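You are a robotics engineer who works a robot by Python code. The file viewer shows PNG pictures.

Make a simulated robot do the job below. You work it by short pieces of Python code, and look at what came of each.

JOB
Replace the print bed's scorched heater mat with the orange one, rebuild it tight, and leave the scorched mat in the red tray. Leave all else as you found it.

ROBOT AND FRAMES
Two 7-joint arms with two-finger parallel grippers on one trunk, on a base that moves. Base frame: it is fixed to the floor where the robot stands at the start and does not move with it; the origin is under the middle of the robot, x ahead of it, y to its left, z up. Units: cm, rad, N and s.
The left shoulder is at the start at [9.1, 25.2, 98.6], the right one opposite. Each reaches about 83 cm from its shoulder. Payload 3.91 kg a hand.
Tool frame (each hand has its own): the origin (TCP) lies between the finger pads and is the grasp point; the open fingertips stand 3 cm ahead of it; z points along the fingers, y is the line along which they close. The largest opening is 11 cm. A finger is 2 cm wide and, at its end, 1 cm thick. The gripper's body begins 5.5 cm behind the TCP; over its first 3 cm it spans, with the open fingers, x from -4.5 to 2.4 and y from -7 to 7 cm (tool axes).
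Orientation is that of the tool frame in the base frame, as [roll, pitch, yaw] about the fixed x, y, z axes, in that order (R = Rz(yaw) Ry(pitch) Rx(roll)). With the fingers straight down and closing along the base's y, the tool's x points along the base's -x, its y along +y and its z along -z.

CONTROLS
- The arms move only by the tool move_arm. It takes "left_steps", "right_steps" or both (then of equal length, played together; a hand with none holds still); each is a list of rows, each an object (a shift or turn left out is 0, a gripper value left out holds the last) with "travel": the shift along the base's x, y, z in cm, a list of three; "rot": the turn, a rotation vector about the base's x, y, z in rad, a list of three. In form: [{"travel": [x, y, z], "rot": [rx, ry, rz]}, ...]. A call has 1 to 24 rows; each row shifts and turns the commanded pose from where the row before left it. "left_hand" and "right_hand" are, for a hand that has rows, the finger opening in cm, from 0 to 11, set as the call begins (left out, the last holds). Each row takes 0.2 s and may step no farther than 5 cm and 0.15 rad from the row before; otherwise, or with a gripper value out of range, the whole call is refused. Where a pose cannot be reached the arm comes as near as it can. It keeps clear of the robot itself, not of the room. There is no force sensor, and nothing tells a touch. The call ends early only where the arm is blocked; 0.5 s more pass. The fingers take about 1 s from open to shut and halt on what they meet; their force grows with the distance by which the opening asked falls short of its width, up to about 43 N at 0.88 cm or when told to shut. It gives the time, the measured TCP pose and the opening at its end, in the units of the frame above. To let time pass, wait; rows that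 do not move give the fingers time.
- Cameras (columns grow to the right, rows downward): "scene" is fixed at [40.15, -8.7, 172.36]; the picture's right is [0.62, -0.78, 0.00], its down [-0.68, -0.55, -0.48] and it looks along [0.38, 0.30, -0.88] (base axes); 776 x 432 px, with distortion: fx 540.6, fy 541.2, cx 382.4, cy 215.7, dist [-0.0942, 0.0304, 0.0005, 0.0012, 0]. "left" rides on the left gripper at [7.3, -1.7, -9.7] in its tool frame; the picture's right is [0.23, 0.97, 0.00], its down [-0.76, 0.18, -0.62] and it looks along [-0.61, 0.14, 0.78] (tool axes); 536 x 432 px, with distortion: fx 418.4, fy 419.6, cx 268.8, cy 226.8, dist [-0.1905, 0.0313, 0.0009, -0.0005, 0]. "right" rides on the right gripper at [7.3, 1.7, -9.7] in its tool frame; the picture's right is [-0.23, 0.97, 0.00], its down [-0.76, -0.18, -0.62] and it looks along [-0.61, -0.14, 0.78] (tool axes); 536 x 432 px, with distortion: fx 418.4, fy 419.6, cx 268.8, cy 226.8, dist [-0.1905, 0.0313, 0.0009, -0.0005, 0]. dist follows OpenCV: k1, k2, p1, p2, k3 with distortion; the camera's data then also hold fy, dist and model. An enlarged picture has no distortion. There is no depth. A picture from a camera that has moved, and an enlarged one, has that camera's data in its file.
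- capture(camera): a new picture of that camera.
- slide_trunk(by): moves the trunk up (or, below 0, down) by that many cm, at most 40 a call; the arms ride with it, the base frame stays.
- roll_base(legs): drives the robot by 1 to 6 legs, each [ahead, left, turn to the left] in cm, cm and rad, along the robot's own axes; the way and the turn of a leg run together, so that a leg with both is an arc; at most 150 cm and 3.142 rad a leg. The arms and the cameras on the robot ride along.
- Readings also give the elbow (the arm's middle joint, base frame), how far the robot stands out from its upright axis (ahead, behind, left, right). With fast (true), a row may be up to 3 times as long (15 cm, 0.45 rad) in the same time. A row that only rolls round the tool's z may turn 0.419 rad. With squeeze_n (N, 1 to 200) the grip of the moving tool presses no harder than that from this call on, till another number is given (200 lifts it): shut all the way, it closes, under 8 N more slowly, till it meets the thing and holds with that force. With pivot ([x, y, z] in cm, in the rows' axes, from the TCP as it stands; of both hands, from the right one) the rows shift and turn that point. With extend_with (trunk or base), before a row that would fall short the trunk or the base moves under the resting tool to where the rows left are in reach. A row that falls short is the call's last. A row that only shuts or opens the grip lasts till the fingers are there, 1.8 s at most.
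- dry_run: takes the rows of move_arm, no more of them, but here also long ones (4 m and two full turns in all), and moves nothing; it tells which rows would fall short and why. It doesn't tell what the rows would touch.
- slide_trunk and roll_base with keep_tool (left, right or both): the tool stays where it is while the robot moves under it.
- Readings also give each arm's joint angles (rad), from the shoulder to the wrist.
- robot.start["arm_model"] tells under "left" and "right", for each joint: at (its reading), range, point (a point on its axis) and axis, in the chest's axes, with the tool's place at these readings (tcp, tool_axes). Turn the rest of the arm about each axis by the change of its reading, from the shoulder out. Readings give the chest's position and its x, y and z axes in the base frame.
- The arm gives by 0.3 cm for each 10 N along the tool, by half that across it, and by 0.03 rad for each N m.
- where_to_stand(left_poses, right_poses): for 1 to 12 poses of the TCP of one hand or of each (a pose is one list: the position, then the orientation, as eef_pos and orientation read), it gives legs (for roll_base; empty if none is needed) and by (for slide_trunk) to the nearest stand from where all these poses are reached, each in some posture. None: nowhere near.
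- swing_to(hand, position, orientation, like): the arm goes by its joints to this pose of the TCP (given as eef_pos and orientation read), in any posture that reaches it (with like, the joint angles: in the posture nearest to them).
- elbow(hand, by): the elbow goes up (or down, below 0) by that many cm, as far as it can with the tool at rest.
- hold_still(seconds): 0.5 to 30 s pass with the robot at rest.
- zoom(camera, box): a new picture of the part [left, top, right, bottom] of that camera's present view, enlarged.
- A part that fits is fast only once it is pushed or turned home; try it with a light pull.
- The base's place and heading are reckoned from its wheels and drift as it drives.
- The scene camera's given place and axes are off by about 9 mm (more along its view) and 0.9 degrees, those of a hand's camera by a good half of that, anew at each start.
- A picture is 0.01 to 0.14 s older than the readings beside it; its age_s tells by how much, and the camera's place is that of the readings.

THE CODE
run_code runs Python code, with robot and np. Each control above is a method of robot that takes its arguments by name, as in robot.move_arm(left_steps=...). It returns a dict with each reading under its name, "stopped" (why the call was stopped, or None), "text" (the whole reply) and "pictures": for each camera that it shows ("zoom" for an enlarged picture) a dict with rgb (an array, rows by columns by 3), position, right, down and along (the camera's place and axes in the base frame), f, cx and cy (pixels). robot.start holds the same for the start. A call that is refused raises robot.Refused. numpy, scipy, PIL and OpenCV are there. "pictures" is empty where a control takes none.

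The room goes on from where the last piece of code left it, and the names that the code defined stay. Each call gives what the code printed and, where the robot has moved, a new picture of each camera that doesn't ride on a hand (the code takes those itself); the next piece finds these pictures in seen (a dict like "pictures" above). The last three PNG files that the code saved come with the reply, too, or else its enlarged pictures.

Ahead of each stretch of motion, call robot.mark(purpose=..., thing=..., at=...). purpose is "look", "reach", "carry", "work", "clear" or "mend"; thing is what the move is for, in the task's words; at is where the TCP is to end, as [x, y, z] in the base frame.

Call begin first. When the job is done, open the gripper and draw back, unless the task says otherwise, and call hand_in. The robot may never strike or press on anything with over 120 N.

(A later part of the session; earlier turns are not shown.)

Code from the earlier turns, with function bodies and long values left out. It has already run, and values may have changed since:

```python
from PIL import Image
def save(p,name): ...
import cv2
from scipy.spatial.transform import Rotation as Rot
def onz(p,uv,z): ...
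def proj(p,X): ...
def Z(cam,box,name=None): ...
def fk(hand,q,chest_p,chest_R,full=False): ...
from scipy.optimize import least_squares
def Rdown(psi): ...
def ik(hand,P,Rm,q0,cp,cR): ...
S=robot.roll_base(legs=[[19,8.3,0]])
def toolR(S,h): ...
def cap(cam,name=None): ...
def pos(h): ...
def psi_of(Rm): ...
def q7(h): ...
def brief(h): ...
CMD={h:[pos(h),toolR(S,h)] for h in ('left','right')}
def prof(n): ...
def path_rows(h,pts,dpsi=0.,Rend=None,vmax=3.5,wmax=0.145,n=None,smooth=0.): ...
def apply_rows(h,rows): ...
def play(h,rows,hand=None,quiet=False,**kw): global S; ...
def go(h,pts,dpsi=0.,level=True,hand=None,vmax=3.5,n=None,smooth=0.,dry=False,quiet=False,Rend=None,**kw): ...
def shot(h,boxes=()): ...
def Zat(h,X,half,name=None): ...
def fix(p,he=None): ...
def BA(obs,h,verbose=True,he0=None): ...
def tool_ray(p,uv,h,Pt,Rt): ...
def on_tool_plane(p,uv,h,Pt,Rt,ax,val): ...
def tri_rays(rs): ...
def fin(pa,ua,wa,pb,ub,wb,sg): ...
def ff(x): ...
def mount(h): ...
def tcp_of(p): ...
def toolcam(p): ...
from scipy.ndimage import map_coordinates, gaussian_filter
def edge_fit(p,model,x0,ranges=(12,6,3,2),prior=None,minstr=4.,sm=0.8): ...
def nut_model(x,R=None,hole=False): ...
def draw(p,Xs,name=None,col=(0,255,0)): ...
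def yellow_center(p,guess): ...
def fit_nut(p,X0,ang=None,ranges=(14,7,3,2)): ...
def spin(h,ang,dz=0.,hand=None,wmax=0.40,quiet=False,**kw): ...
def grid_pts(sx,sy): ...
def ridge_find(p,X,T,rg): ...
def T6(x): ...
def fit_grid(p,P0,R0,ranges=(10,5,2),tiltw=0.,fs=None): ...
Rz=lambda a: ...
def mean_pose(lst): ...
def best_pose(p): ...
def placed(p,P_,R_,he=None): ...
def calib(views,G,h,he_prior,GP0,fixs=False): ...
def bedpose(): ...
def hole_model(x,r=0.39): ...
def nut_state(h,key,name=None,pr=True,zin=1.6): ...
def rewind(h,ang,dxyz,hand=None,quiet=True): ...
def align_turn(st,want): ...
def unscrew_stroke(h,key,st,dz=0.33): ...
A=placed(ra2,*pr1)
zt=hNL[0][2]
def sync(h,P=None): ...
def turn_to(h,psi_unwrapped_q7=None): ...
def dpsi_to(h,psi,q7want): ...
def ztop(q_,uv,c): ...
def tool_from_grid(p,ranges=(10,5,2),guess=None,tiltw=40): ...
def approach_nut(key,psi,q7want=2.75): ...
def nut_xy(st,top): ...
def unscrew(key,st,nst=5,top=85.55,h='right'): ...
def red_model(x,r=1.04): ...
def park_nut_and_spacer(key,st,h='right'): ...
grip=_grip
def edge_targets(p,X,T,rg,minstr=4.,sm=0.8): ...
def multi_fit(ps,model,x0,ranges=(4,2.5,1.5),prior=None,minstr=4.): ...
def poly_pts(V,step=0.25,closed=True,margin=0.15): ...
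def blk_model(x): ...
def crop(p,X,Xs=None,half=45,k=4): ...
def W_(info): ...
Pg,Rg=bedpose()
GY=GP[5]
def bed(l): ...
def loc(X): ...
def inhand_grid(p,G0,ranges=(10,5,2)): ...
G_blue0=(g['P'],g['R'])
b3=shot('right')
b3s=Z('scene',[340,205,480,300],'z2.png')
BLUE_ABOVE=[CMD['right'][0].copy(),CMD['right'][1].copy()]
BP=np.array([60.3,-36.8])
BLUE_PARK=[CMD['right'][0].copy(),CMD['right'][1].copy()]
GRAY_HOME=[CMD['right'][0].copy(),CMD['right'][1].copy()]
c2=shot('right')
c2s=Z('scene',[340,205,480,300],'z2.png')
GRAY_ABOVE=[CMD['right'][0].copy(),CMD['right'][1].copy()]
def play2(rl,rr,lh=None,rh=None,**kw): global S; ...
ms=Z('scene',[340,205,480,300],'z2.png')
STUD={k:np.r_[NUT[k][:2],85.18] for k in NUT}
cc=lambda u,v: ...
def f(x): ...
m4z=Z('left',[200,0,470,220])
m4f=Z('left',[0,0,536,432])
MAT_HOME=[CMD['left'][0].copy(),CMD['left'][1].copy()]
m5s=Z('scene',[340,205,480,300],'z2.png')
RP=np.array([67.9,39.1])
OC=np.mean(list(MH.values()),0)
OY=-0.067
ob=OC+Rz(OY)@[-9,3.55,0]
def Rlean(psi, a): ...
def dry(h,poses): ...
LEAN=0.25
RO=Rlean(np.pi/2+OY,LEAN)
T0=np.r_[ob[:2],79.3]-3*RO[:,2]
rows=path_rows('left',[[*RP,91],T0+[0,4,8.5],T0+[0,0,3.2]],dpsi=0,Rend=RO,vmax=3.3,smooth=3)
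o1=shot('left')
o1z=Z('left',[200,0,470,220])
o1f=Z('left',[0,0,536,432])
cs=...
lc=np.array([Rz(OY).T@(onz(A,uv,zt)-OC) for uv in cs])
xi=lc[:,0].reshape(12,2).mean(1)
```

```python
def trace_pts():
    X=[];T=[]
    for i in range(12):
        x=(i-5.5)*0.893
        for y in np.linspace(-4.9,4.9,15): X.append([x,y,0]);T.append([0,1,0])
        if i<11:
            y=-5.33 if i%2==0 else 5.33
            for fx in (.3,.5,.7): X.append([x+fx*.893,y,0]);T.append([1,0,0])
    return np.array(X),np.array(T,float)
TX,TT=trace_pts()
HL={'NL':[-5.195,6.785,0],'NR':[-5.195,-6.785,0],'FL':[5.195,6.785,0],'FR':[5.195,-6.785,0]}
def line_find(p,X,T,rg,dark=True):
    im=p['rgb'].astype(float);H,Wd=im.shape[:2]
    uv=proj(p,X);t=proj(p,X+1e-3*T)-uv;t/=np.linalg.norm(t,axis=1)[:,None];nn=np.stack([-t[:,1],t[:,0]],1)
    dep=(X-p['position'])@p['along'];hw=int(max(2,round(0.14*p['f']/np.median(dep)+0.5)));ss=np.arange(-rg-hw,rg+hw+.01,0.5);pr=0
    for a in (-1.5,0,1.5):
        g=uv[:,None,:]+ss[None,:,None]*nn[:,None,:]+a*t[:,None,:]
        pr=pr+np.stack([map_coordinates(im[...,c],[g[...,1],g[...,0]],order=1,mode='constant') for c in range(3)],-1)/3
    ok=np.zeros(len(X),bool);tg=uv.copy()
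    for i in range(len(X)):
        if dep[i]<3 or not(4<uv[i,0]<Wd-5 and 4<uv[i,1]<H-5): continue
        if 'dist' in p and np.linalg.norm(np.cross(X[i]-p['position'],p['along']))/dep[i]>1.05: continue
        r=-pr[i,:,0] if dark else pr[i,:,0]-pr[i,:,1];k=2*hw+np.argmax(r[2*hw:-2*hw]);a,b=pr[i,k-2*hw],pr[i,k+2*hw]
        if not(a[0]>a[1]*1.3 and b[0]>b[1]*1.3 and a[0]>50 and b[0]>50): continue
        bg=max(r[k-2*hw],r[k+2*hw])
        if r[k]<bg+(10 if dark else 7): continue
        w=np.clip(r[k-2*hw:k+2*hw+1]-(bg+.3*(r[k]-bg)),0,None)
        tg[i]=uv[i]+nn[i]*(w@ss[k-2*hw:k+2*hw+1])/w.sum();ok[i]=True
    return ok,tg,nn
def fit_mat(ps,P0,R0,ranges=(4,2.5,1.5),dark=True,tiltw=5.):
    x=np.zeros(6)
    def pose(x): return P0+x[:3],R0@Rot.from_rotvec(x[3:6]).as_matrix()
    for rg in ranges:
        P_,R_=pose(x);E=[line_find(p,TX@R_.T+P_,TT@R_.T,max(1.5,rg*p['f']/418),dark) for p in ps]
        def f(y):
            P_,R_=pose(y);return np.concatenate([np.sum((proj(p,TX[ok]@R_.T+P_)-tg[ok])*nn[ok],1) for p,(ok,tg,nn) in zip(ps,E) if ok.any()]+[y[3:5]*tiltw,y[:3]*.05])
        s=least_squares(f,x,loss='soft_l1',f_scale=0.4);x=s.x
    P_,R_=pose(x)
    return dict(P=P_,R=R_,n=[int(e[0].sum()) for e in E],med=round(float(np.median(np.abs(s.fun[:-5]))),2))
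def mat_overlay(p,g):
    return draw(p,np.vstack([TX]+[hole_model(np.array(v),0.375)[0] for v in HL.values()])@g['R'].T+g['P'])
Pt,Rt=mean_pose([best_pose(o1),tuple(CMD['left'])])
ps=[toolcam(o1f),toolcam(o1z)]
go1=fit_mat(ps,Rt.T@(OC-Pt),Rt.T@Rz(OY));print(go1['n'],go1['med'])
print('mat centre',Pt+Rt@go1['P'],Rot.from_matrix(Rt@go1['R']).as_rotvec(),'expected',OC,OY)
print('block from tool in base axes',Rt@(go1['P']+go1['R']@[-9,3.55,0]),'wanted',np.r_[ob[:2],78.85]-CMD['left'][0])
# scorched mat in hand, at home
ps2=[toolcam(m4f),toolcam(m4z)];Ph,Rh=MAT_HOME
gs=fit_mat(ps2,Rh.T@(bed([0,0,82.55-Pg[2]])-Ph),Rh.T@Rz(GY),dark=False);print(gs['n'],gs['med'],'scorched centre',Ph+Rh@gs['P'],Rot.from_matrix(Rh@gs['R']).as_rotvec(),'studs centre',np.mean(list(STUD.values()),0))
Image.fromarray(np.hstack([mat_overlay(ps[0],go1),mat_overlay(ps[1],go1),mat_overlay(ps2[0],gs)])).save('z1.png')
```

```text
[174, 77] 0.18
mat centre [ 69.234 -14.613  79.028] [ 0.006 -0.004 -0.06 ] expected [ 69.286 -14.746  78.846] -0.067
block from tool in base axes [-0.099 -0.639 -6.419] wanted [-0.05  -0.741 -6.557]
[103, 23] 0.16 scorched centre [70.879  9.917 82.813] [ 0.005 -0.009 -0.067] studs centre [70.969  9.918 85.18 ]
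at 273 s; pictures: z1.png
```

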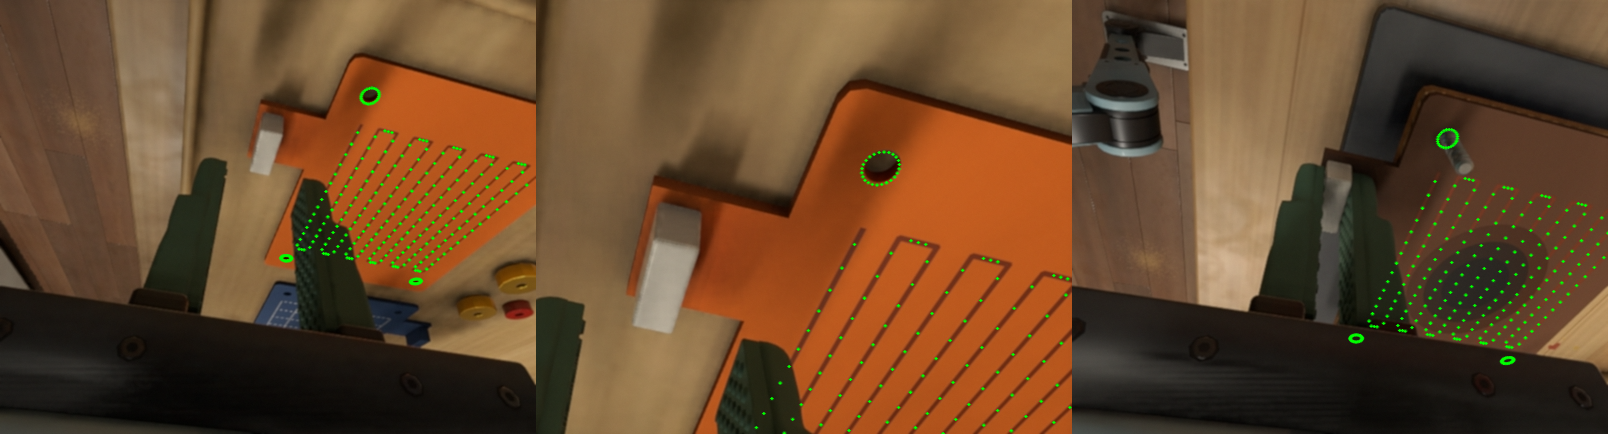

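```python
go('left',T0+[0,0.08,0.0],level=False,vmax=1.6)
grip('left',0)
o2f=Z('left',[0,0,536,432]);o2f['cam']='left';o2z=Z('left',[200,0,470,220]);o2z['cam']='left';o2=shot('left')
Pt,Rt=tuple(CMD['left'])
go2=fit_mat([toolcam(o2f),toolcam(o2z)],Rt.T@(OC+[-.05,.13,.18]-Pt),Rt.T@Rz(OY+.006));print(go2['n'],go2['med'],Pt+Rt@go2['P'],Rot.from_matrix(Rt@go2['R']).as_rotvec())
assert 0.7<S['left_width']<1.1
Image.fromarray(np.hstack([mat_overlay(toolcam(o2f),go2),mat_overlay(toolcam(o2z),go2)])).save('z1.png')
# where the scorched mat was at home, in this camera's reckoning
HOME_P=Ph+Rh@gs['P'];HOME_R=Rh@gs['R']
def tool_for(gin,dz):
    Rm=HOME_R@gin['R'].T;return HOME_P+[0,0,dz]-Rm@gin['P'],Rm
Pa,Ra=tool_for(go2,3.6);print(Pa,psi_of(Ra),Ra[:,2],Rot.from_matrix(Ra@Rt.T).as_rotvec())
print(dry('left',[(Pt+[0,0.5,7.5],Rt),(Pa+[0,-8,1.5],Ra),(Pa+[0,0,1.5],Ra),(Pa-[0,0,3.6],Ra)]))
```

```text
left p=[60.4  -9.79 82.25] psi=1.506 tilt=(-0.0187,-0.2486) w=3.0 q=[ 2.189 -0.147 -1.491  1.503  1.546 -1.401  0.007] stop=None t=274.5 | err [-0.193 -0.009  0.043] [-0.002  0.003  0.002]
left p=[60.39 -9.79 82.23] psi=1.506 tilt=(-0.0167,-0.2488) w=0.91 q=[ 2.189 -0.147 -1.491  1.501  1.546 -1.4    0.007] stop=None t=275.3 | err [-0.203 -0.009  0.023] [-0.002  0.001  0.002]
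[179, 26] 0.15 [ 69.221 -14.621  79.055] [ 0.006 -0.006 -0.058]
[62.289 14.84  89.536] 1.493843581622484 [-0.016 -0.248 -0.969] [-0.001 -0.003 -0.009]
every row is in reach
at 275 s; pictures: scene, z1.png
```

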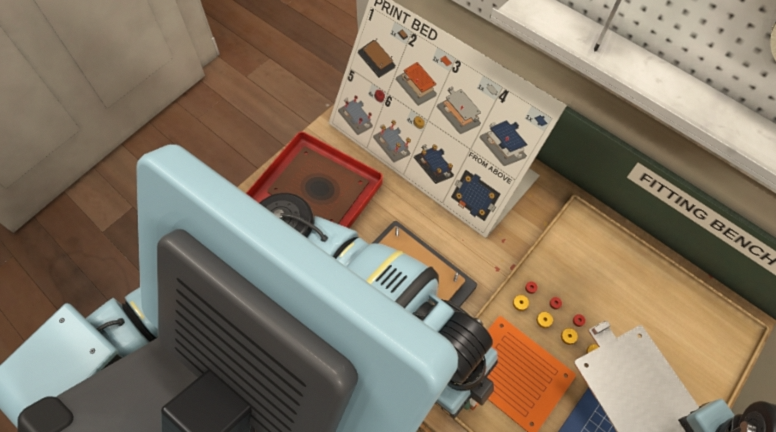

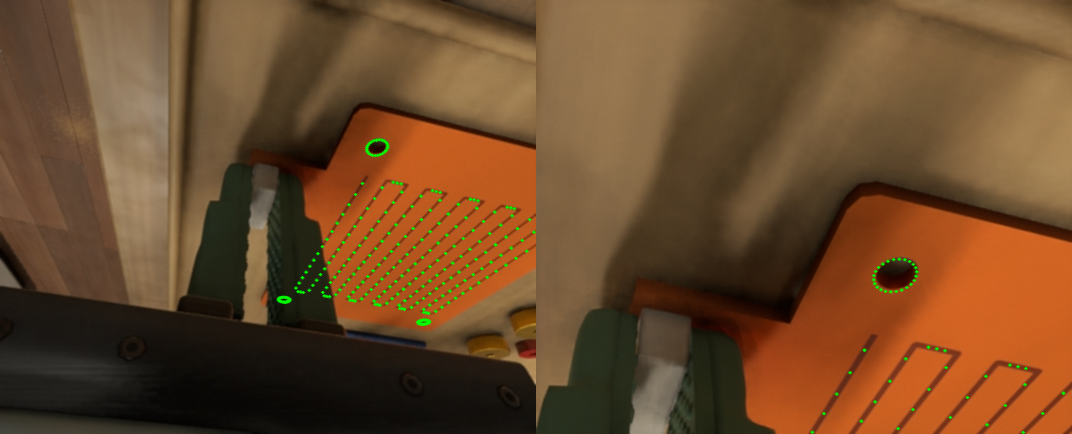

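```python
robot.mark(purpose='carry',thing='orange heater mat onto the studs',at=[float(v) for v in Pa-[0,0,3.6]])
rows=path_rows('left',[Pt+[0,0.5,8.6],Pa+[0,0,1.5],Pa],dpsi=0,Rend=Ra,vmax=2.4,smooth=2.5)
print(len(rows),robot.dry_run(left_steps=rows)['text'])
play('left',rows)
o3f=Z('left',[0,0,536,432]);o3f['cam']='left';o3z=Z('left',[200,0,470,220]);o3z['cam']='left';o3=shot('left');o3s=Z('scene',[340,205,480,300],'z2.png')
go3=fit_mat([toolcam(o3f),toolcam(o3z)],go2['P'],go2['R']);print(go3['n'],go3['med'],go3['P']-go2['P'],Rot.from_matrix(go3['R']@go2['R'].T).as_rotvec())
Image.fromarray(np.hstack([o3['rgb'],o3z['rgb'][:432]])).save('z1.png')
```

```text
15 every row is in reach
left p=[62.27 14.89 89.48] psi=1.492 tilt=(-0.0230,-0.2454) w=0.91 q=[ 2.206  0.559 -1.278  2.032  1.747 -1.588 -0.157] stop=None t=278.7 | err [-0.019  0.05  -0.056] [ 0.002  0.006 -0.003]
[179, 26] 0.14 [-0.004 -0.005  0.013] [0.001 0.    0.001]
at 279 s; pictures: scene, z2.png, z1.png
```

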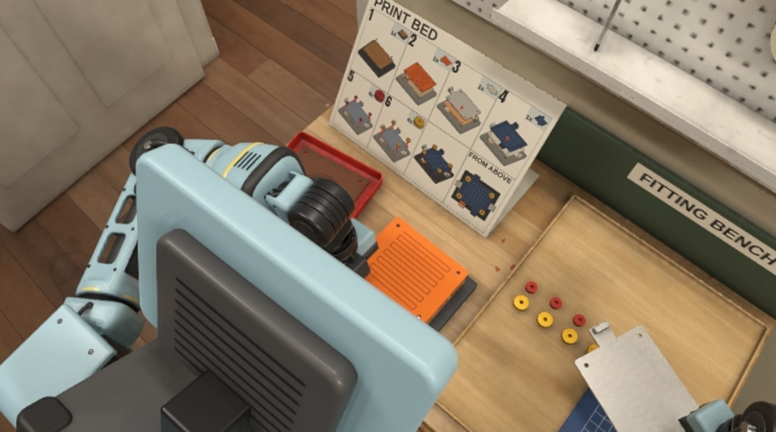

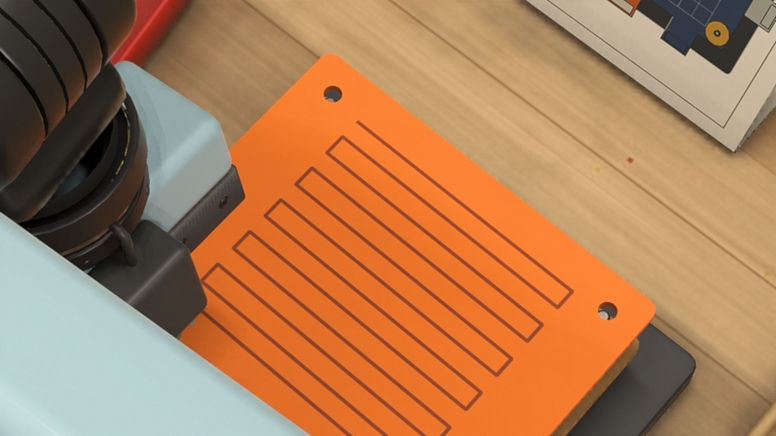

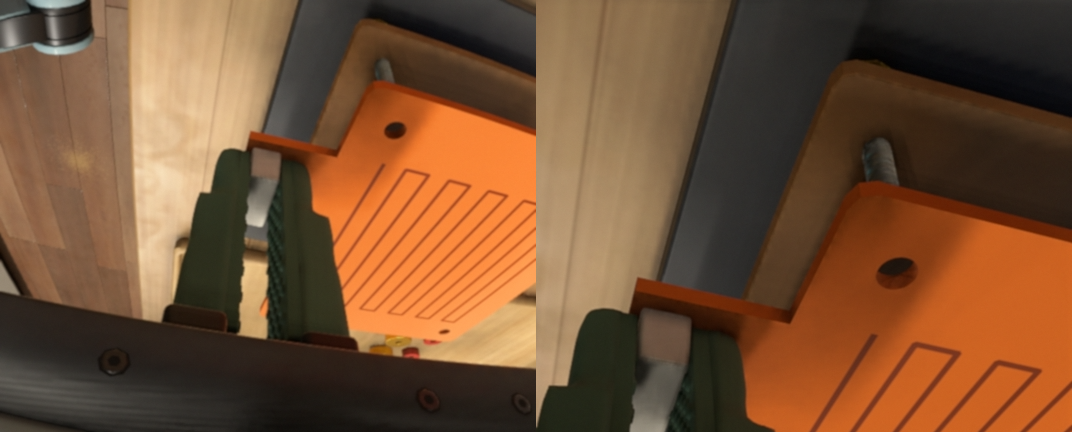

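```python
def circ_fit(p,uv,z,r,rng=(3,2,1.5)):
    X0=onz(p,uv,z)
    x,q=edge_fit(p,lambda y:hole_model(np.r_[y[:2],z],y[2]),np.r_[X0[:2],r],rng,prior=lambda y:[(y[2]-r)/.02],minstr=3)
    return np.r_[x[:2],z],x[2],q
ZS=0.0
tips={}
for k,uv in dict(FL=(330,103),FR=(602,316),NL=(151,286)).items():
    tips[k],r_,q=circ_fit(ms,uv,85.18,0.19,(2,1.5));print('tip',k,tips[k],r_,q,proj(ms,tips[k]))
for nm,p,z,uvs in (('scorched ref',m5s,82.55+3.25,dict(FL=(332,96),FR=(606,311))),('orange',o3s,82.55+3.55,dict(FL=(333,94),FR=(608,311))),('grey ref',c2s,82.93+2.93,dict(FL=(329,97),NL=(149,281))),('blue ref',b3s,83.33+2.5,dict(FL=(329,94)))):
    for k,uv in uvs.items():
        X,r_,q=circ_fit(p,uv,z,0.375);print(nm,k,(X-tips[k])[:2],round(r_,3),q)
# left camera: the near left hole against the foot of its stud
Pt,Rt=mean_pose([best_pose(o3),tuple(CMD['left'])]);q_=placed(o3z,Pt,Rt)
hole=Pt+Rt@(go3['P']+go3['R']@HL['NL']);print('hole NL',hole,'foot',onz(q_,(341,151),82.15+0.2))
q4=placed(m4z,*MAT_HOME);print('scorched hole at home',HOME_P+HOME_R@HL['NL'])
Image.fromarray(cv2.resize(o3z['rgb'][110:310,290:420],None,fx=4,fy=4,interpolation=cv2.INTER_CUBIC)).save('z1.png')
```

```text
tip FL [77.615 17.663 85.18 ] 0.20719405384691658 {'n': 24, 'N': 24, 'med': 0.14, 'inl': 1.0} [[329.126 102.395]]
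tip FR [76.845  3.928 85.18 ] 0.1984347126283445 {'n': 24, 'N': 24, 'med': 0.04, 'inl': 1.0} [[602.277 315.692]]
tip NL [67.082 18.185 85.18 ] 0.1992067678866745 {'n': 24, 'N': 24, 'med': 0.07, 'inl': 1.0} [[149.779 285.598]]
scorched ref FL [ 0.055 -0.085] 0.366 {'n': 24, 'N': 24, 'med': 0.07, 'inl': 1.0}
scorched ref FR [-0.004 -0.085] 0.368 {'n': 24, 'N': 24, 'med': 0.11, 'inl': 0.88}
orange FL [-0.001 -0.138] 0.36 {'n': 24, 'N': 24, 'med': 0.06, 'inl': 1.0}
orange FR [-0.101 -0.157] 0.364 {'n': 24, 'N': 24, 'med': 0.09, 'inl': 1.0}
grey ref FL [-0.097 -0.009] 0.359 {'n': 24, 'N': 24, 'med': 0.07, 'inl': 1.0}
grey ref NL [-0.094 -0.038] 0.36 {'n': 24, 'N': 24, 'med': 0.09, 'inl': 1.0}
blue ref FL [0.019 0.049] 0.37 {'n': 24, 'N': 24, 'med': 0.08, 'inl': 1.0}
hole NL [66.111 17.058 86.366] foot [66.241 17.121 82.35 ]
scorched hole at home [66.15  17.034 82.8  ]
at 279 s; pictures: z1.png
```

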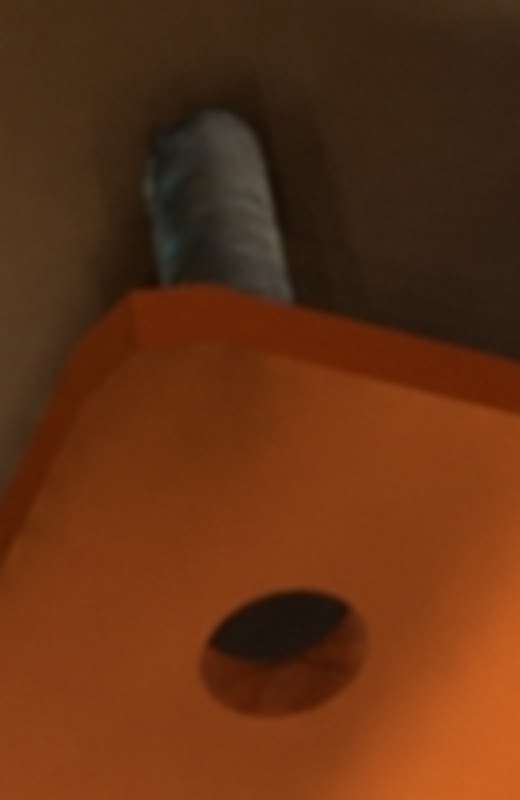

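```python
def nudge(h,d,yaw=0.,about=None,tilt=(0,0),n=2,vmax=0.6):
    P0,R0=CMD[h];c=P0 if about is None else np.array(about,float)
    Q=Rot.from_rotvec([tilt[0],tilt[1],yaw]).as_matrix()
    return play(h,path_rows(h,[c+Q@(P0-c)+np.array(d)],Rend=Q@R0,n=n,vmax=vmax))
SC=np.mean(list(STUD.values()),0)
nudge('left',[0.06,0.10,-0.35],0.006,about=SC)
o4s=Z('scene',[340,205,480,300],'z2.png');o4z=Z('left',[200,0,470,220],'z1.png');o4z['cam']='left'
for k,uv in dict(FL=(331,96),FR=(605,313)).items():
    X,r_,q=circ_fit(o4s,uv,82.55+3.2,0.365);print(k,(X-tips[k])[:2],round(r_,3),q)
```

```text
left p=[62.2  14.87 89.25] psi=1.501 tilt=(-0.0095,-0.2454) w=0.91 q=[ 2.203  0.562 -1.281  2.042  1.73  -1.581 -0.145] stop=None t=279.4 | err [-0.119 -0.017  0.064] [ 0.003 -0.005  0.002]
FL [0.112 0.119] 0.361 {'n': 24, 'N': 24, 'med': 0.03, 'inl': 1.0}
FR [0.143 0.049] 0.355 {'n': 15, 'N': 24, 'med': 0.13, 'inl': 0.93}
at 279 s; pictures: scene, z2.png, z1.png
```

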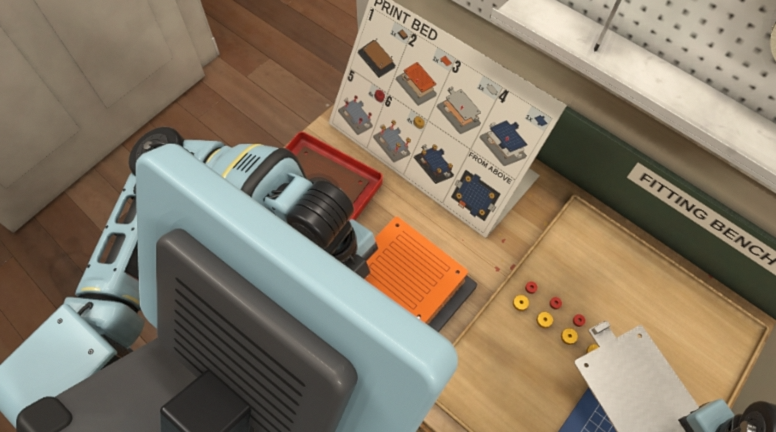

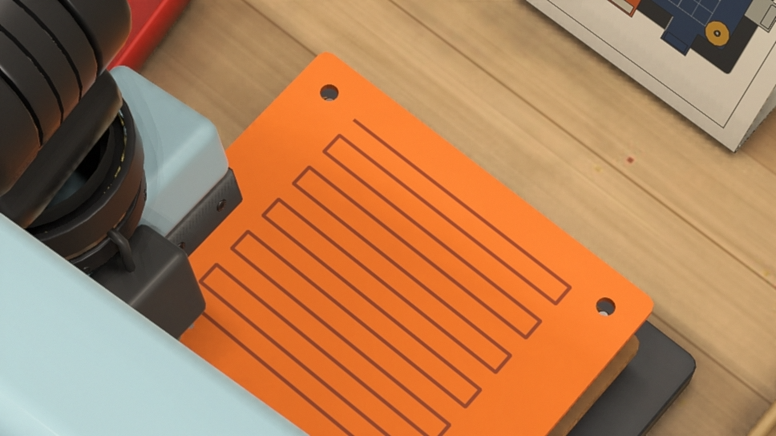

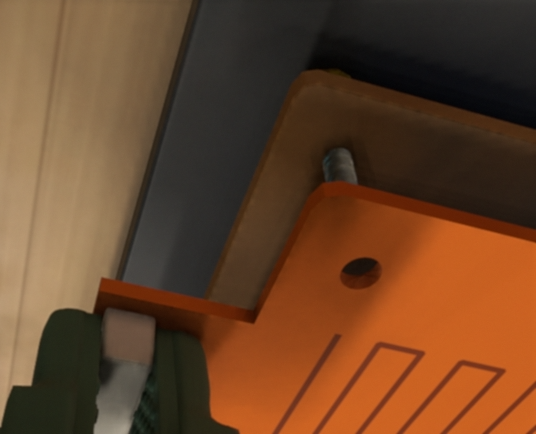

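```python
def stud_fit(q_,c,z0,z1,r=0.295,rng=(5,3,1.5)):
    """sideways offset of a stud's outline from c, across the line of sight"""
    v=np.array(c[:2])-q_['position'][:2];v/=np.linalg.norm(v);w=np.array([-v[1],v[0]]);zz=np.linspace(z0,z1,10)
    def model(y):
        X=[np.r_[np.array(c[:2])+w*(y[0]+sg*y[1]),z] for sg in (-1,1) for z in zz];return np.array(X),np.tile([0,0,1.],(20,1))
    x,q=edge_fit(q_,model,[0,r],rng,prior=lambda y:[(y[1]-r)/.01],minstr=2)
    return x[0],w,q,model(x)[0]
ims=[]
for nm,p,g,pose,z0,z1 in (('home',m4z,gs,MAT_HOME,82.9,84.5),('before',o3z,go3,(Pa,Ra),82.5,83.2),('now',o4z,go3,tuple(CMD['left']),82.5,83.1)):
    Pt,Rt=pose;q_=placed(p,Pt,Rt);hole=Pt+Rt@(g['P']+g['R']@HL['NL'])
    d,w,q,X=stud_fit(q_,hole,z0+.2,z1+.2,rng=(8,4,2));print(nm,'stud minus hole across',round(d,3),w,q,hole);ims.append(draw(q_,X)[60:320,260:460])
Image.fromarray(cv2.resize(np.hstack(ims),None,fx=2.5,fy=2.5,interpolation=cv2.INTER_CUBIC)).save('z1.png')
```

```text
home stud minus hole across 0.026 [0.703 0.711] {'n': 20, 'N': 20, 'med': 0.12, 'inl': 1.0} [66.15  17.034 82.8  ]
before stud minus hole across 0.123 [0.857 0.516] {'n': 20, 'N': 20, 'med': 0.1, 'inl': 1.0} [66.151 17.032 86.396]
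now stud minus hole across 0.025 [0.854 0.521] {'n': 18, 'N': 20, 'med': 0.12, 'inl': 0.83} [66.169 17.103 86.046]
at 279 s; pictures: z1.png
```

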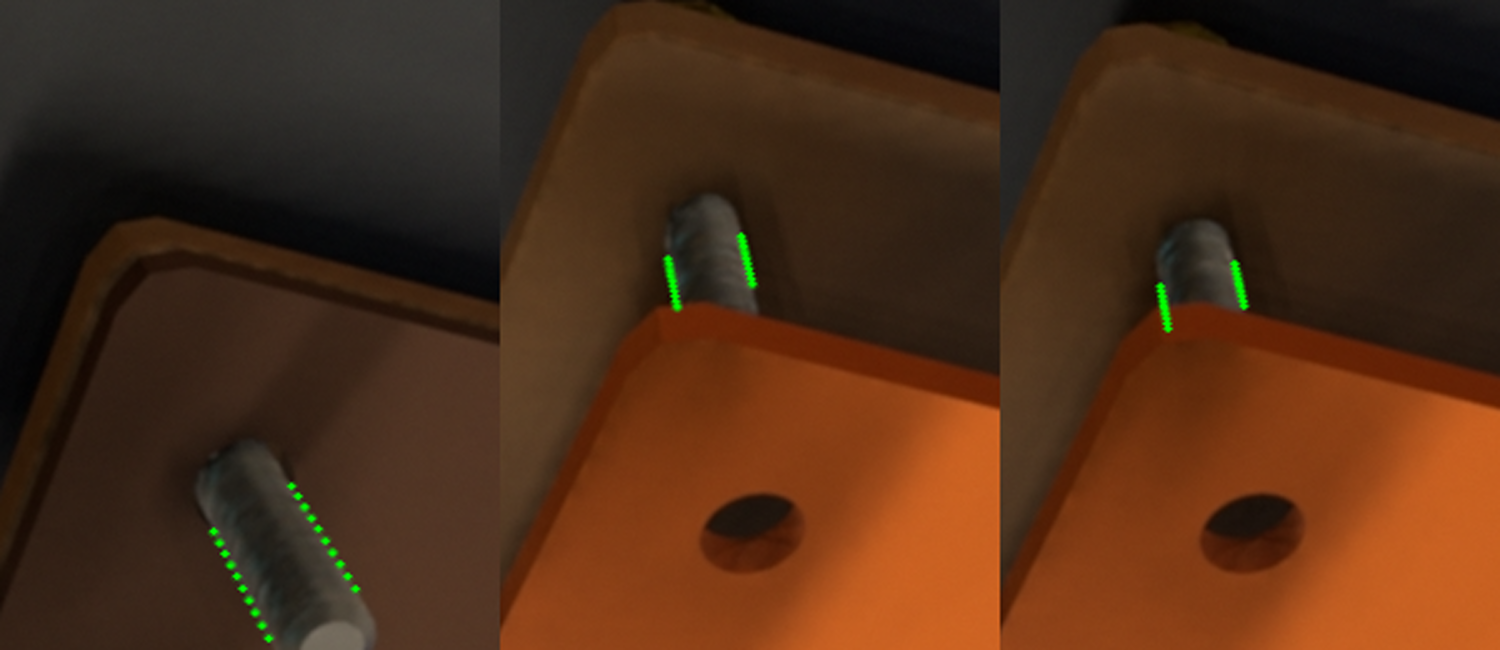

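```python
go('left',CMD['left'][0]-[0,0,1.3],level=False,vmax=0.35)
o5s=Z('scene',[340,205,480,300],'z2.png');o5f=Z('left',[0,0,536,432],'z1.png');o5f['cam']='left';o5z=Z('left',[200,0,470,220]);o5z['cam']='left'
g=fit_mat([toolcam(o5f),toolcam(o5z)],go2['P'],go2['R']);print(g['n'],g['med'],g['P']-go2['P'],Rot.from_matrix(g['R']@go2['R'].T).as_rotvec())
save(o5f,'z1.png')
```

```text
left p=[62.3  14.78 87.8 ] psi=1.497 tilt=(-0.0155,-0.2450) w=0.91 q=[ 2.176  0.565 -1.297  2.047  1.703 -1.567 -0.152] stop=None t=280.7 | err [-0.019 -0.107 -0.086] [ 0.003  0.    -0.003]
[178, 26] 0.15 [-0.007 -0.006  0.021] [0.002 0.    0.001]
at 281 s; pictures: scene, z2.png, z1.png
```

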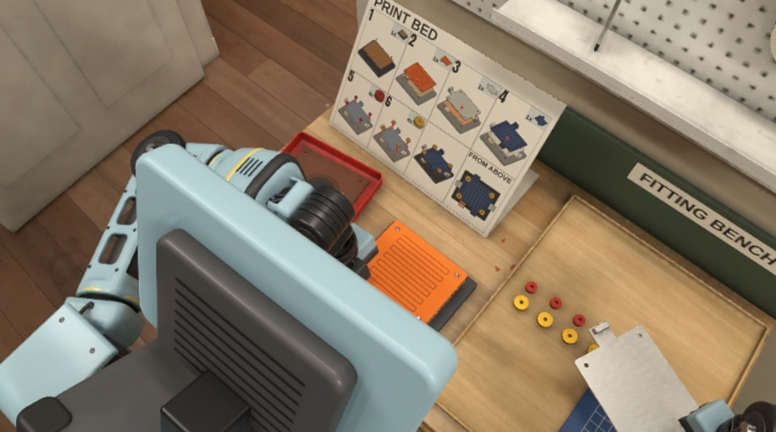

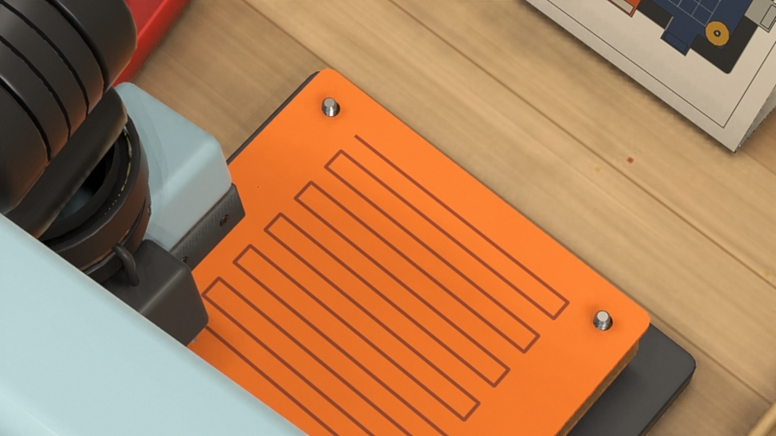

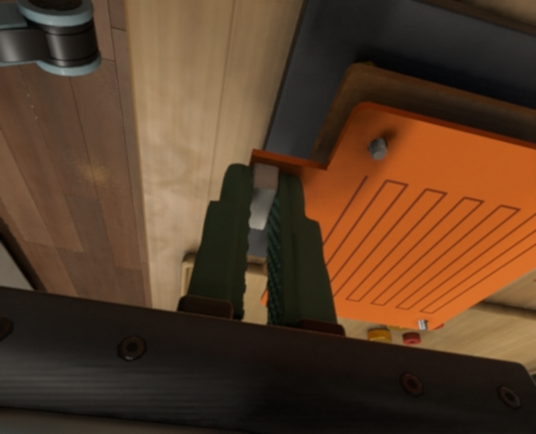

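```python
go('left',CMD['left'][0]-[0,0,1.92],level=False,vmax=0.6)
o6f=Z('left',[0,0,536,432]);o6f['cam']='left';o6z=Z('left',[200,0,470,220]);o6z['cam']='left'
g6=fit_mat([toolcam(o6f),toolcam(o6z)],go2['P'],go2['R'])
robot.mark(purpose='clear',thing='orange heater mat',at=[68,37,100])
grip('left',2.8)
o7f=Z('left',[0,0,536,432]);o7f['cam']='left';o7z=Z('left',[200,0,470,220]);o7z['cam']='left'
g7=fit_mat([toolcam(o7f),toolcam(o7z)],go2['P'],go2['R']);Rt=CMD['left'][1]
print(Rt@(g6['P']-go2['P']),Rt@(g7['P']-g6['P']),Rt@Rot.from_matrix(g7['R']@g6['R'].T).as_rotvec())
o7s=Z('scene',[340,205,480,300],'z2.png')
for k,uv in dict(FL=(329,133),FR=(596,343)).items(): print(proj(ms,np.r_[tips[k][:2],82.55]))
p0=CMD['left'][0]
RV=Rlean(np.pi/2+0.2,0.25)
play('left',path_rows('left',[p0+[0,0.3,5.5],[68,37,100]],Rend=RV,vmax=3.3,smooth=3))
save(shot('left'),'z1.png')
```

```text
left p=[62.19 14.8  86.06] psi=1.498 tilt=(-0.0165,-0.2478) w=0.91 q=[ 2.14   0.574 -1.314  2.063  1.662 -1.543 -0.154] stop=None t=282.1 | err [-0.129 -0.087  0.094] [-0.     0.001 -0.002]
left p=[62.21 14.8  86.05] psi=1.498 tilt=(-0.0165,-0.2478) w=2.83 q=[ 2.14   0.574 -1.314  2.063  1.662 -1.541 -0.154] stop=None t=282.7 | err [-0.109 -0.087  0.084] [-0.     0.001 -0.002]
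[-0.01  -0.014 -0.021] [-0.011 -0.007 -0.022] [-0.     0.002 -0.   ]
[[327.569 132.381]]
[[594.118 341.958]]
left p=[ 67.81  36.93 100.06] psi=1.766 tilt=(0.0491,-0.2454) w=2.83 q=[ 2.327  0.984 -1.11   1.784  1.904 -1.876 -0.457] stop=None t=285.1 | err [-0.19 -0.07  0.06] [-0.003 -0.001 -0.005]
at 285 s; pictures: scene, z2.png, z1.png
```

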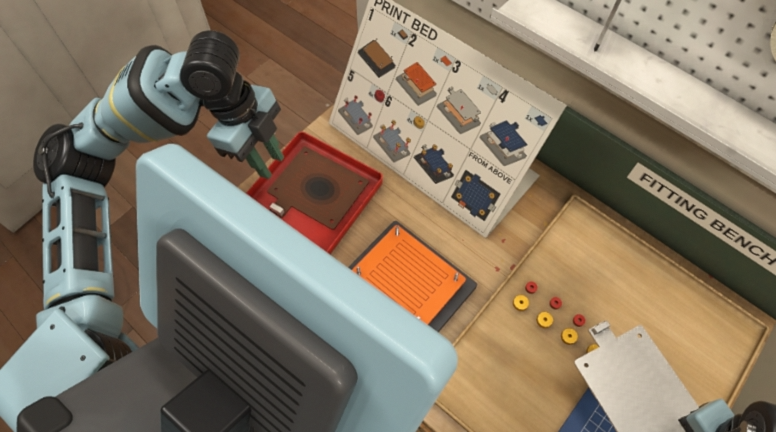

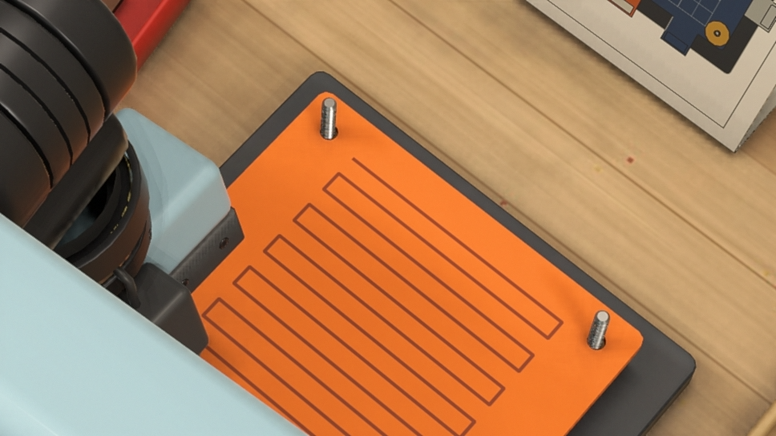

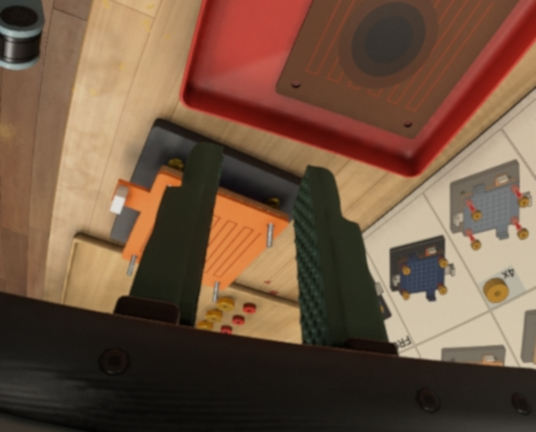

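```python
robot.mark(purpose='carry',thing='grey plate onto the studs',at=[float(v) for v in GRAY_HOME[0]])
tgt=GRAY_ABOVE[0]+[0,0,0.2]
rr=path_rows('right',[tgt+[0,0,2.2],tgt],dpsi=0.4,Rend=GRAY_ABOVE[1],vmax=2.8,smooth=2)
rl=[{'travel':[0,0,0],'rot':[0,0,0]} for r in rr]
play2(rl,rr,lh=11)
c3=shot('right');c3s=Z('scene',[340,205,480,300],'z2.png');c3l=shot('left');c3lz=Z('left',[130,130,330,290]);c3lz['cam']='left'
Image.fromarray(np.hstack([c2['rgb'],c3['rgb'],c3lz['rgb'][:432]])).save('z1.png')
for k,uv in dict(FL=(329,95),NL=(149,279)).items():
    X,r_,q=circ_fit(c3s,uv,82.93+3.13,0.362);print(k,(X-tips[k])[:2],round(r_,3),q)
```

```text
left p=[ 67.86  36.88 100.02] psi=1.766 tilt=(0.0489,-0.2445) w=10.94 q=[ 2.327  0.983 -1.11   1.784  1.902 -1.876 -0.456] stop=None t=288.9 | err [-0.14 -0.12  0.02] [-0.002 -0.001 -0.005]
right p=[70.26 -0.64 89.35] psi=3.067 tilt=(0.0009,-0.0017) w=0.98 q=[ 2.349  0.452 -1.464  1.705 -1.421  1.719 -1.794] stop=None t=288.9 | err [ 0.085  0.091 -0.   ] [-0.002 -0.001 -0.001]
FL [0.041 0.007] 0.358 {'n': 24, 'N': 24, 'med': 0.04, 'inl': 1.0}
NL [ 0.039 -0.001] 0.358 {'n': 24, 'N': 24, 'med': 0.05, 'inl': 1.0}
at 289 s; pictures: scene, z2.png, z1.png
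```

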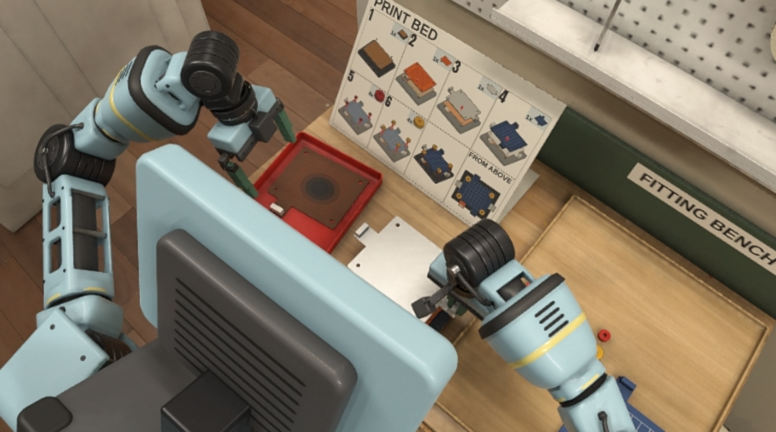

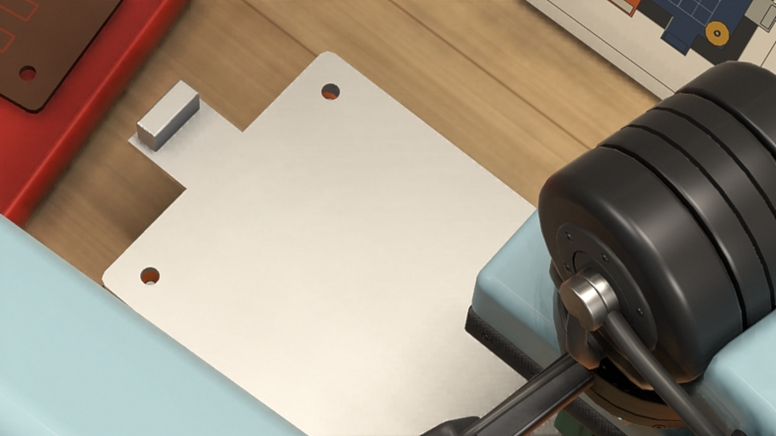

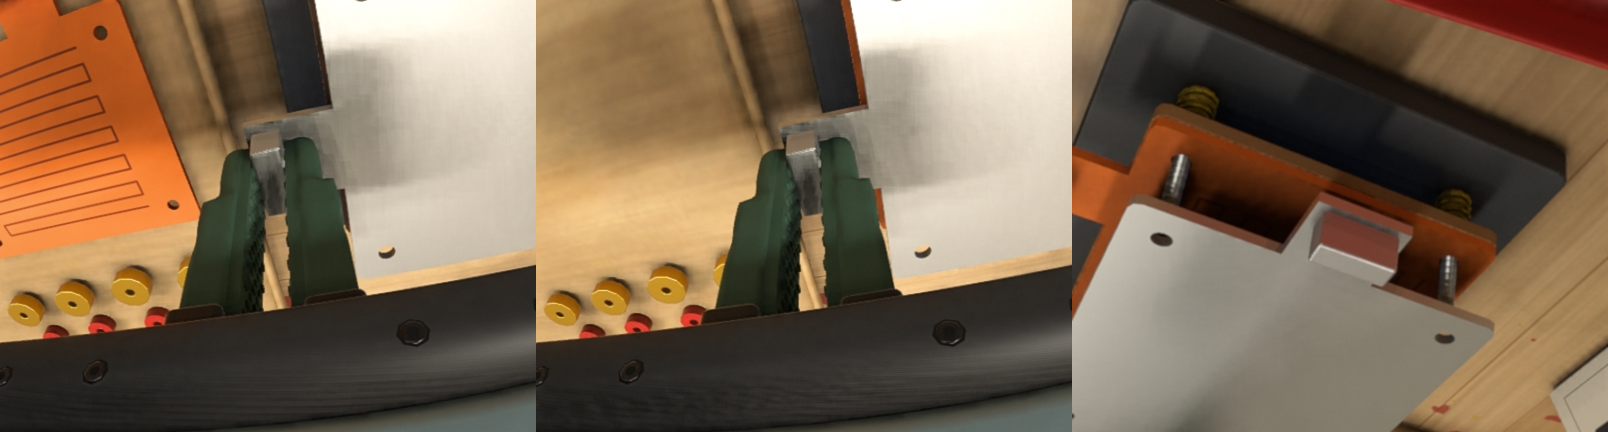

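```python
go('right',CMD['right'][0]-[0.02,0,1.35],level=False,vmax=0.35)
c4=shot('right');c4s=Z('scene',[340,205,480,300],'z2.png');c4lz=Z('left',[130,130,330,290])
Image.fromarray(np.hstack([c4['rgb'],c4lz['rgb'][:432]])).save('z1.png')
```

```text
right p=[70.36 -0.77 87.94] psi=3.067 tilt=(0.0009,-0.0017) w=0.98 q=[ 2.327  0.459 -1.475  1.719 -1.443  1.702 -1.791] stop=None t=290.3 | err [ 0.205 -0.039 -0.06 ] [-0.002 -0.001 -0.001]
at 290 s; pictures: scene, z2.png, z1.png
```

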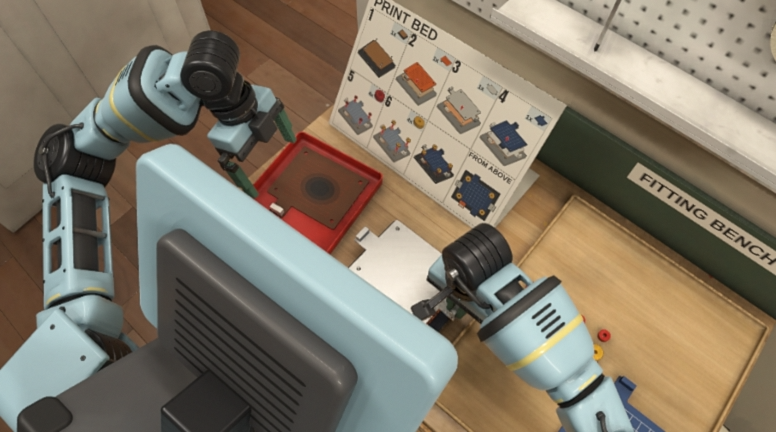

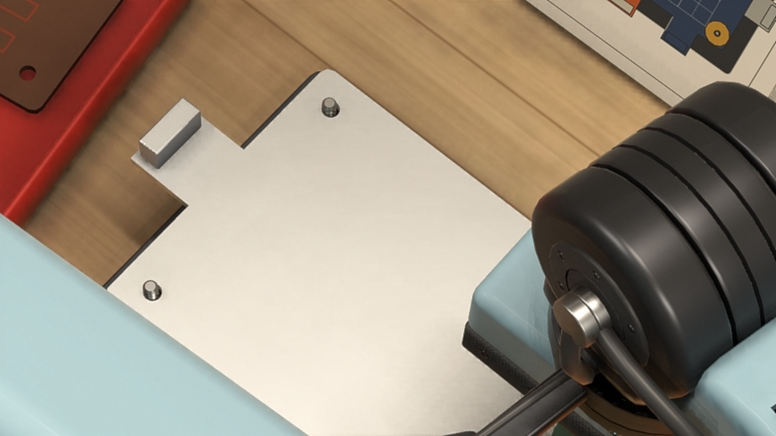

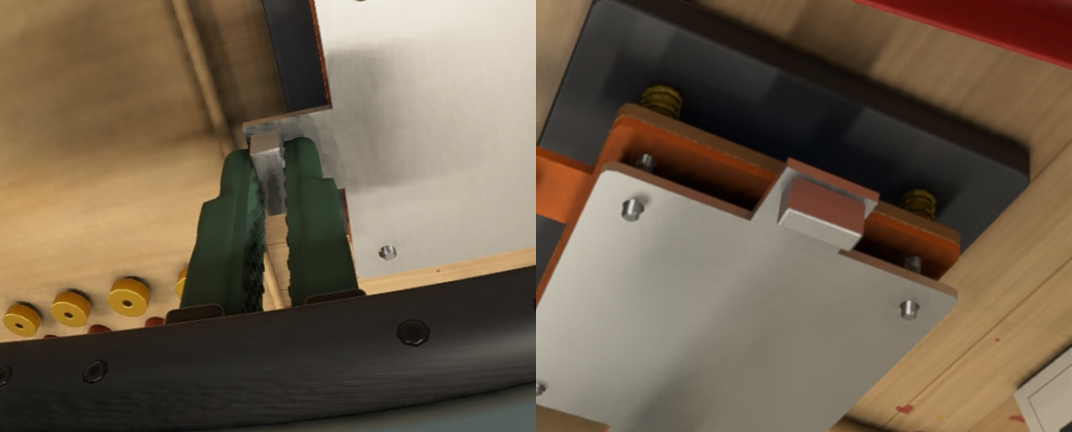

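```python
go('right',np.r_[CMD['right'][0][:2],GRAY_HOME[0][2]+0.02],level=False,vmax=0.6)
robot.mark(purpose='clear',thing='grey plate',at=[70.2,-0.7,91])
grip('right',3.0,quiet=True)
c5lz=Z('left',[130,130,330,290]);c5=shot('right')
robot.mark(purpose='reach',thing='blue plate, near tab',at=[float(v) for v in BLUE_PARK[0]])
p0=CMD['right'][0]
rows=path_rows('right',[[p0[0],p0[1],91],[*BP,88],BLUE_PARK[0]+[0,0,0.04]],dpsi=dpsi_to('right',psi_of(BLUE_PARK[1]),-0.96),Rend=BLUE_PARK[1],vmax=3.2,smooth=3)
play('right',rows)
b7=shot('right');g7=inhand_grid(b7,G_blue0);print(g7['P']-G_blue0[0],Rot.from_matrix(g7['R']@G_blue0[1].T).as_rotvec(),g7['n'])
Image.fromarray(np.hstack([c5['rgb'],c5lz['rgb'][:432],b7['rgb']])).save('z1.png')
```

```text
right p=[70.31 -0.66 86.22] psi=3.068 tilt=(-0.0004,0.0076) w=0.98 q=[ 2.306  0.468 -1.503  1.735 -1.463  1.658 -1.791] stop=None t=291.9 | err [0.155 0.071 0.   ] [ 0.008  0.    -0.   ]
right p=[ 60.44 -36.83  82.12] psi=1.496 tilt=(0.0066,0.0005) w=3.05 q=[ 2.203  1.517 -1.499  2.053 -1.539  1.628 -0.956] stop=None t=296.1 | err [ 0.14 -0.03  0.  ] [ 0.001 -0.007 -0.001]
[ 0.164 -0.089  0.134] [ 0.006  0.001 -0.005] 81
at 296 s; pictures: scene, z1.png
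```

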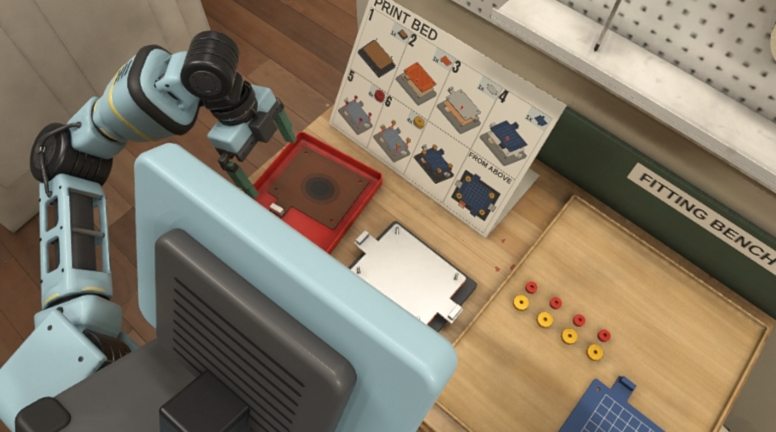

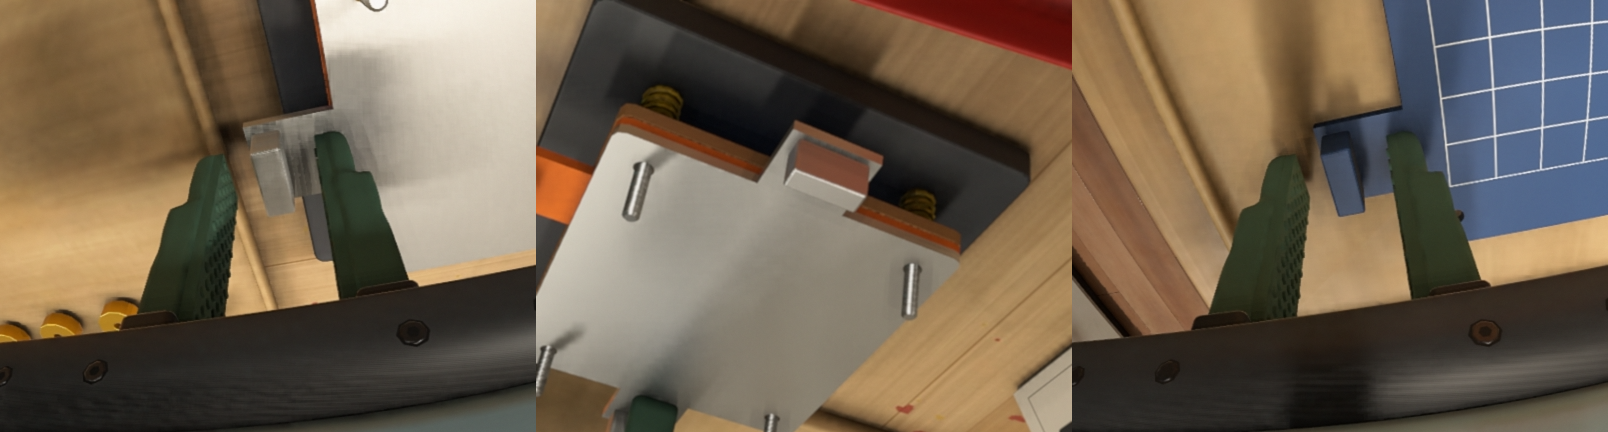

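```python
grip('right',0)
assert 0.75<S['right_width']<1.1
b8=shot('right');g8=inhand_grid(b8,G_blue0);print(g8['P']-G_blue0[0],Rot.from_matrix(g8['R']@G_blue0[1].T).as_rotvec(),g8['n'])
Pw=BLUE_ABOVE[0]+BLUE_ABOVE[1]@G_blue0[0]+[0,0,0.15];Rw=BLUE_ABOVE[1]@G_blue0[1]
Rb=Rw@g8['R'].T;Pb=Pw-Rb@g8['P'];print(Pb,Rot.from_matrix(Rb@BLUE_ABOVE[1].T).as_rotvec())
robot.mark(purpose='carry',thing='blue plate onto the studs',at=[float(v) for v in Pb-[0,0,2.7]])
play('right',path_rows('right',[[*BP,90.5],Pb+[0,0,2.2],Pb],Rend=Rb,vmax=2.9,smooth=2.2))
b9=shot('right');g9=inhand_grid(b9,(g8['P'],g8['R']));print(g9['P']-g8['P'],Rot.from_matrix(g9['R']@g8['R'].T).as_rotvec())
b9s=Z('scene',[340,205,480,300],'z2.png');b9lz=Z('left',[130,130,330,290]);b9lz['cam']='left'
X,r_,q=circ_fit(b9s,(329,93),83.33+2.65,0.365);print('FL',(X-tips['FL'])[:2],round(r_,3),q)
Image.fromarray(np.hstack([b3['rgb'],b9['rgb'],b9lz['rgb'][:432]])).save('z1.png')
```

```text
right p=[ 60.46 -36.84  82.12] psi=1.498 tilt=(0.0057,0.0006) w=0.91 q=[ 2.203  1.517 -1.497  2.053 -1.539  1.628 -0.958] stop=None t=296.8 | err [ 0.16 -0.04  0.  ] [ 0.001 -0.006  0.001]
[ 0.152 -0.018  0.134] [ 0.004  0.001 -0.005] 80
[61.677  6.857 89.3  ] [-0.001 -0.004 -0.005]
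right p=[61.85  6.71 89.09] psi=1.497 tilt=(-0.0004,0.0020) w=0.91 q=[ 2.45   0.302 -1.531  1.878 -1.318  1.607  0.091] stop=None t=301.3 | err [ 0.173 -0.147 -0.21 ] [0.003 0.005 0.004]
[-0.015  0.004  0.006] [0.001 0.    0.002]
FL [ 0.012 -0.033] 0.365 {'n': 8, 'N': 24, 'med': 0.34, 'inl': 0.88}
at 301 s; pictures: scene, z2.png, z1.png
```

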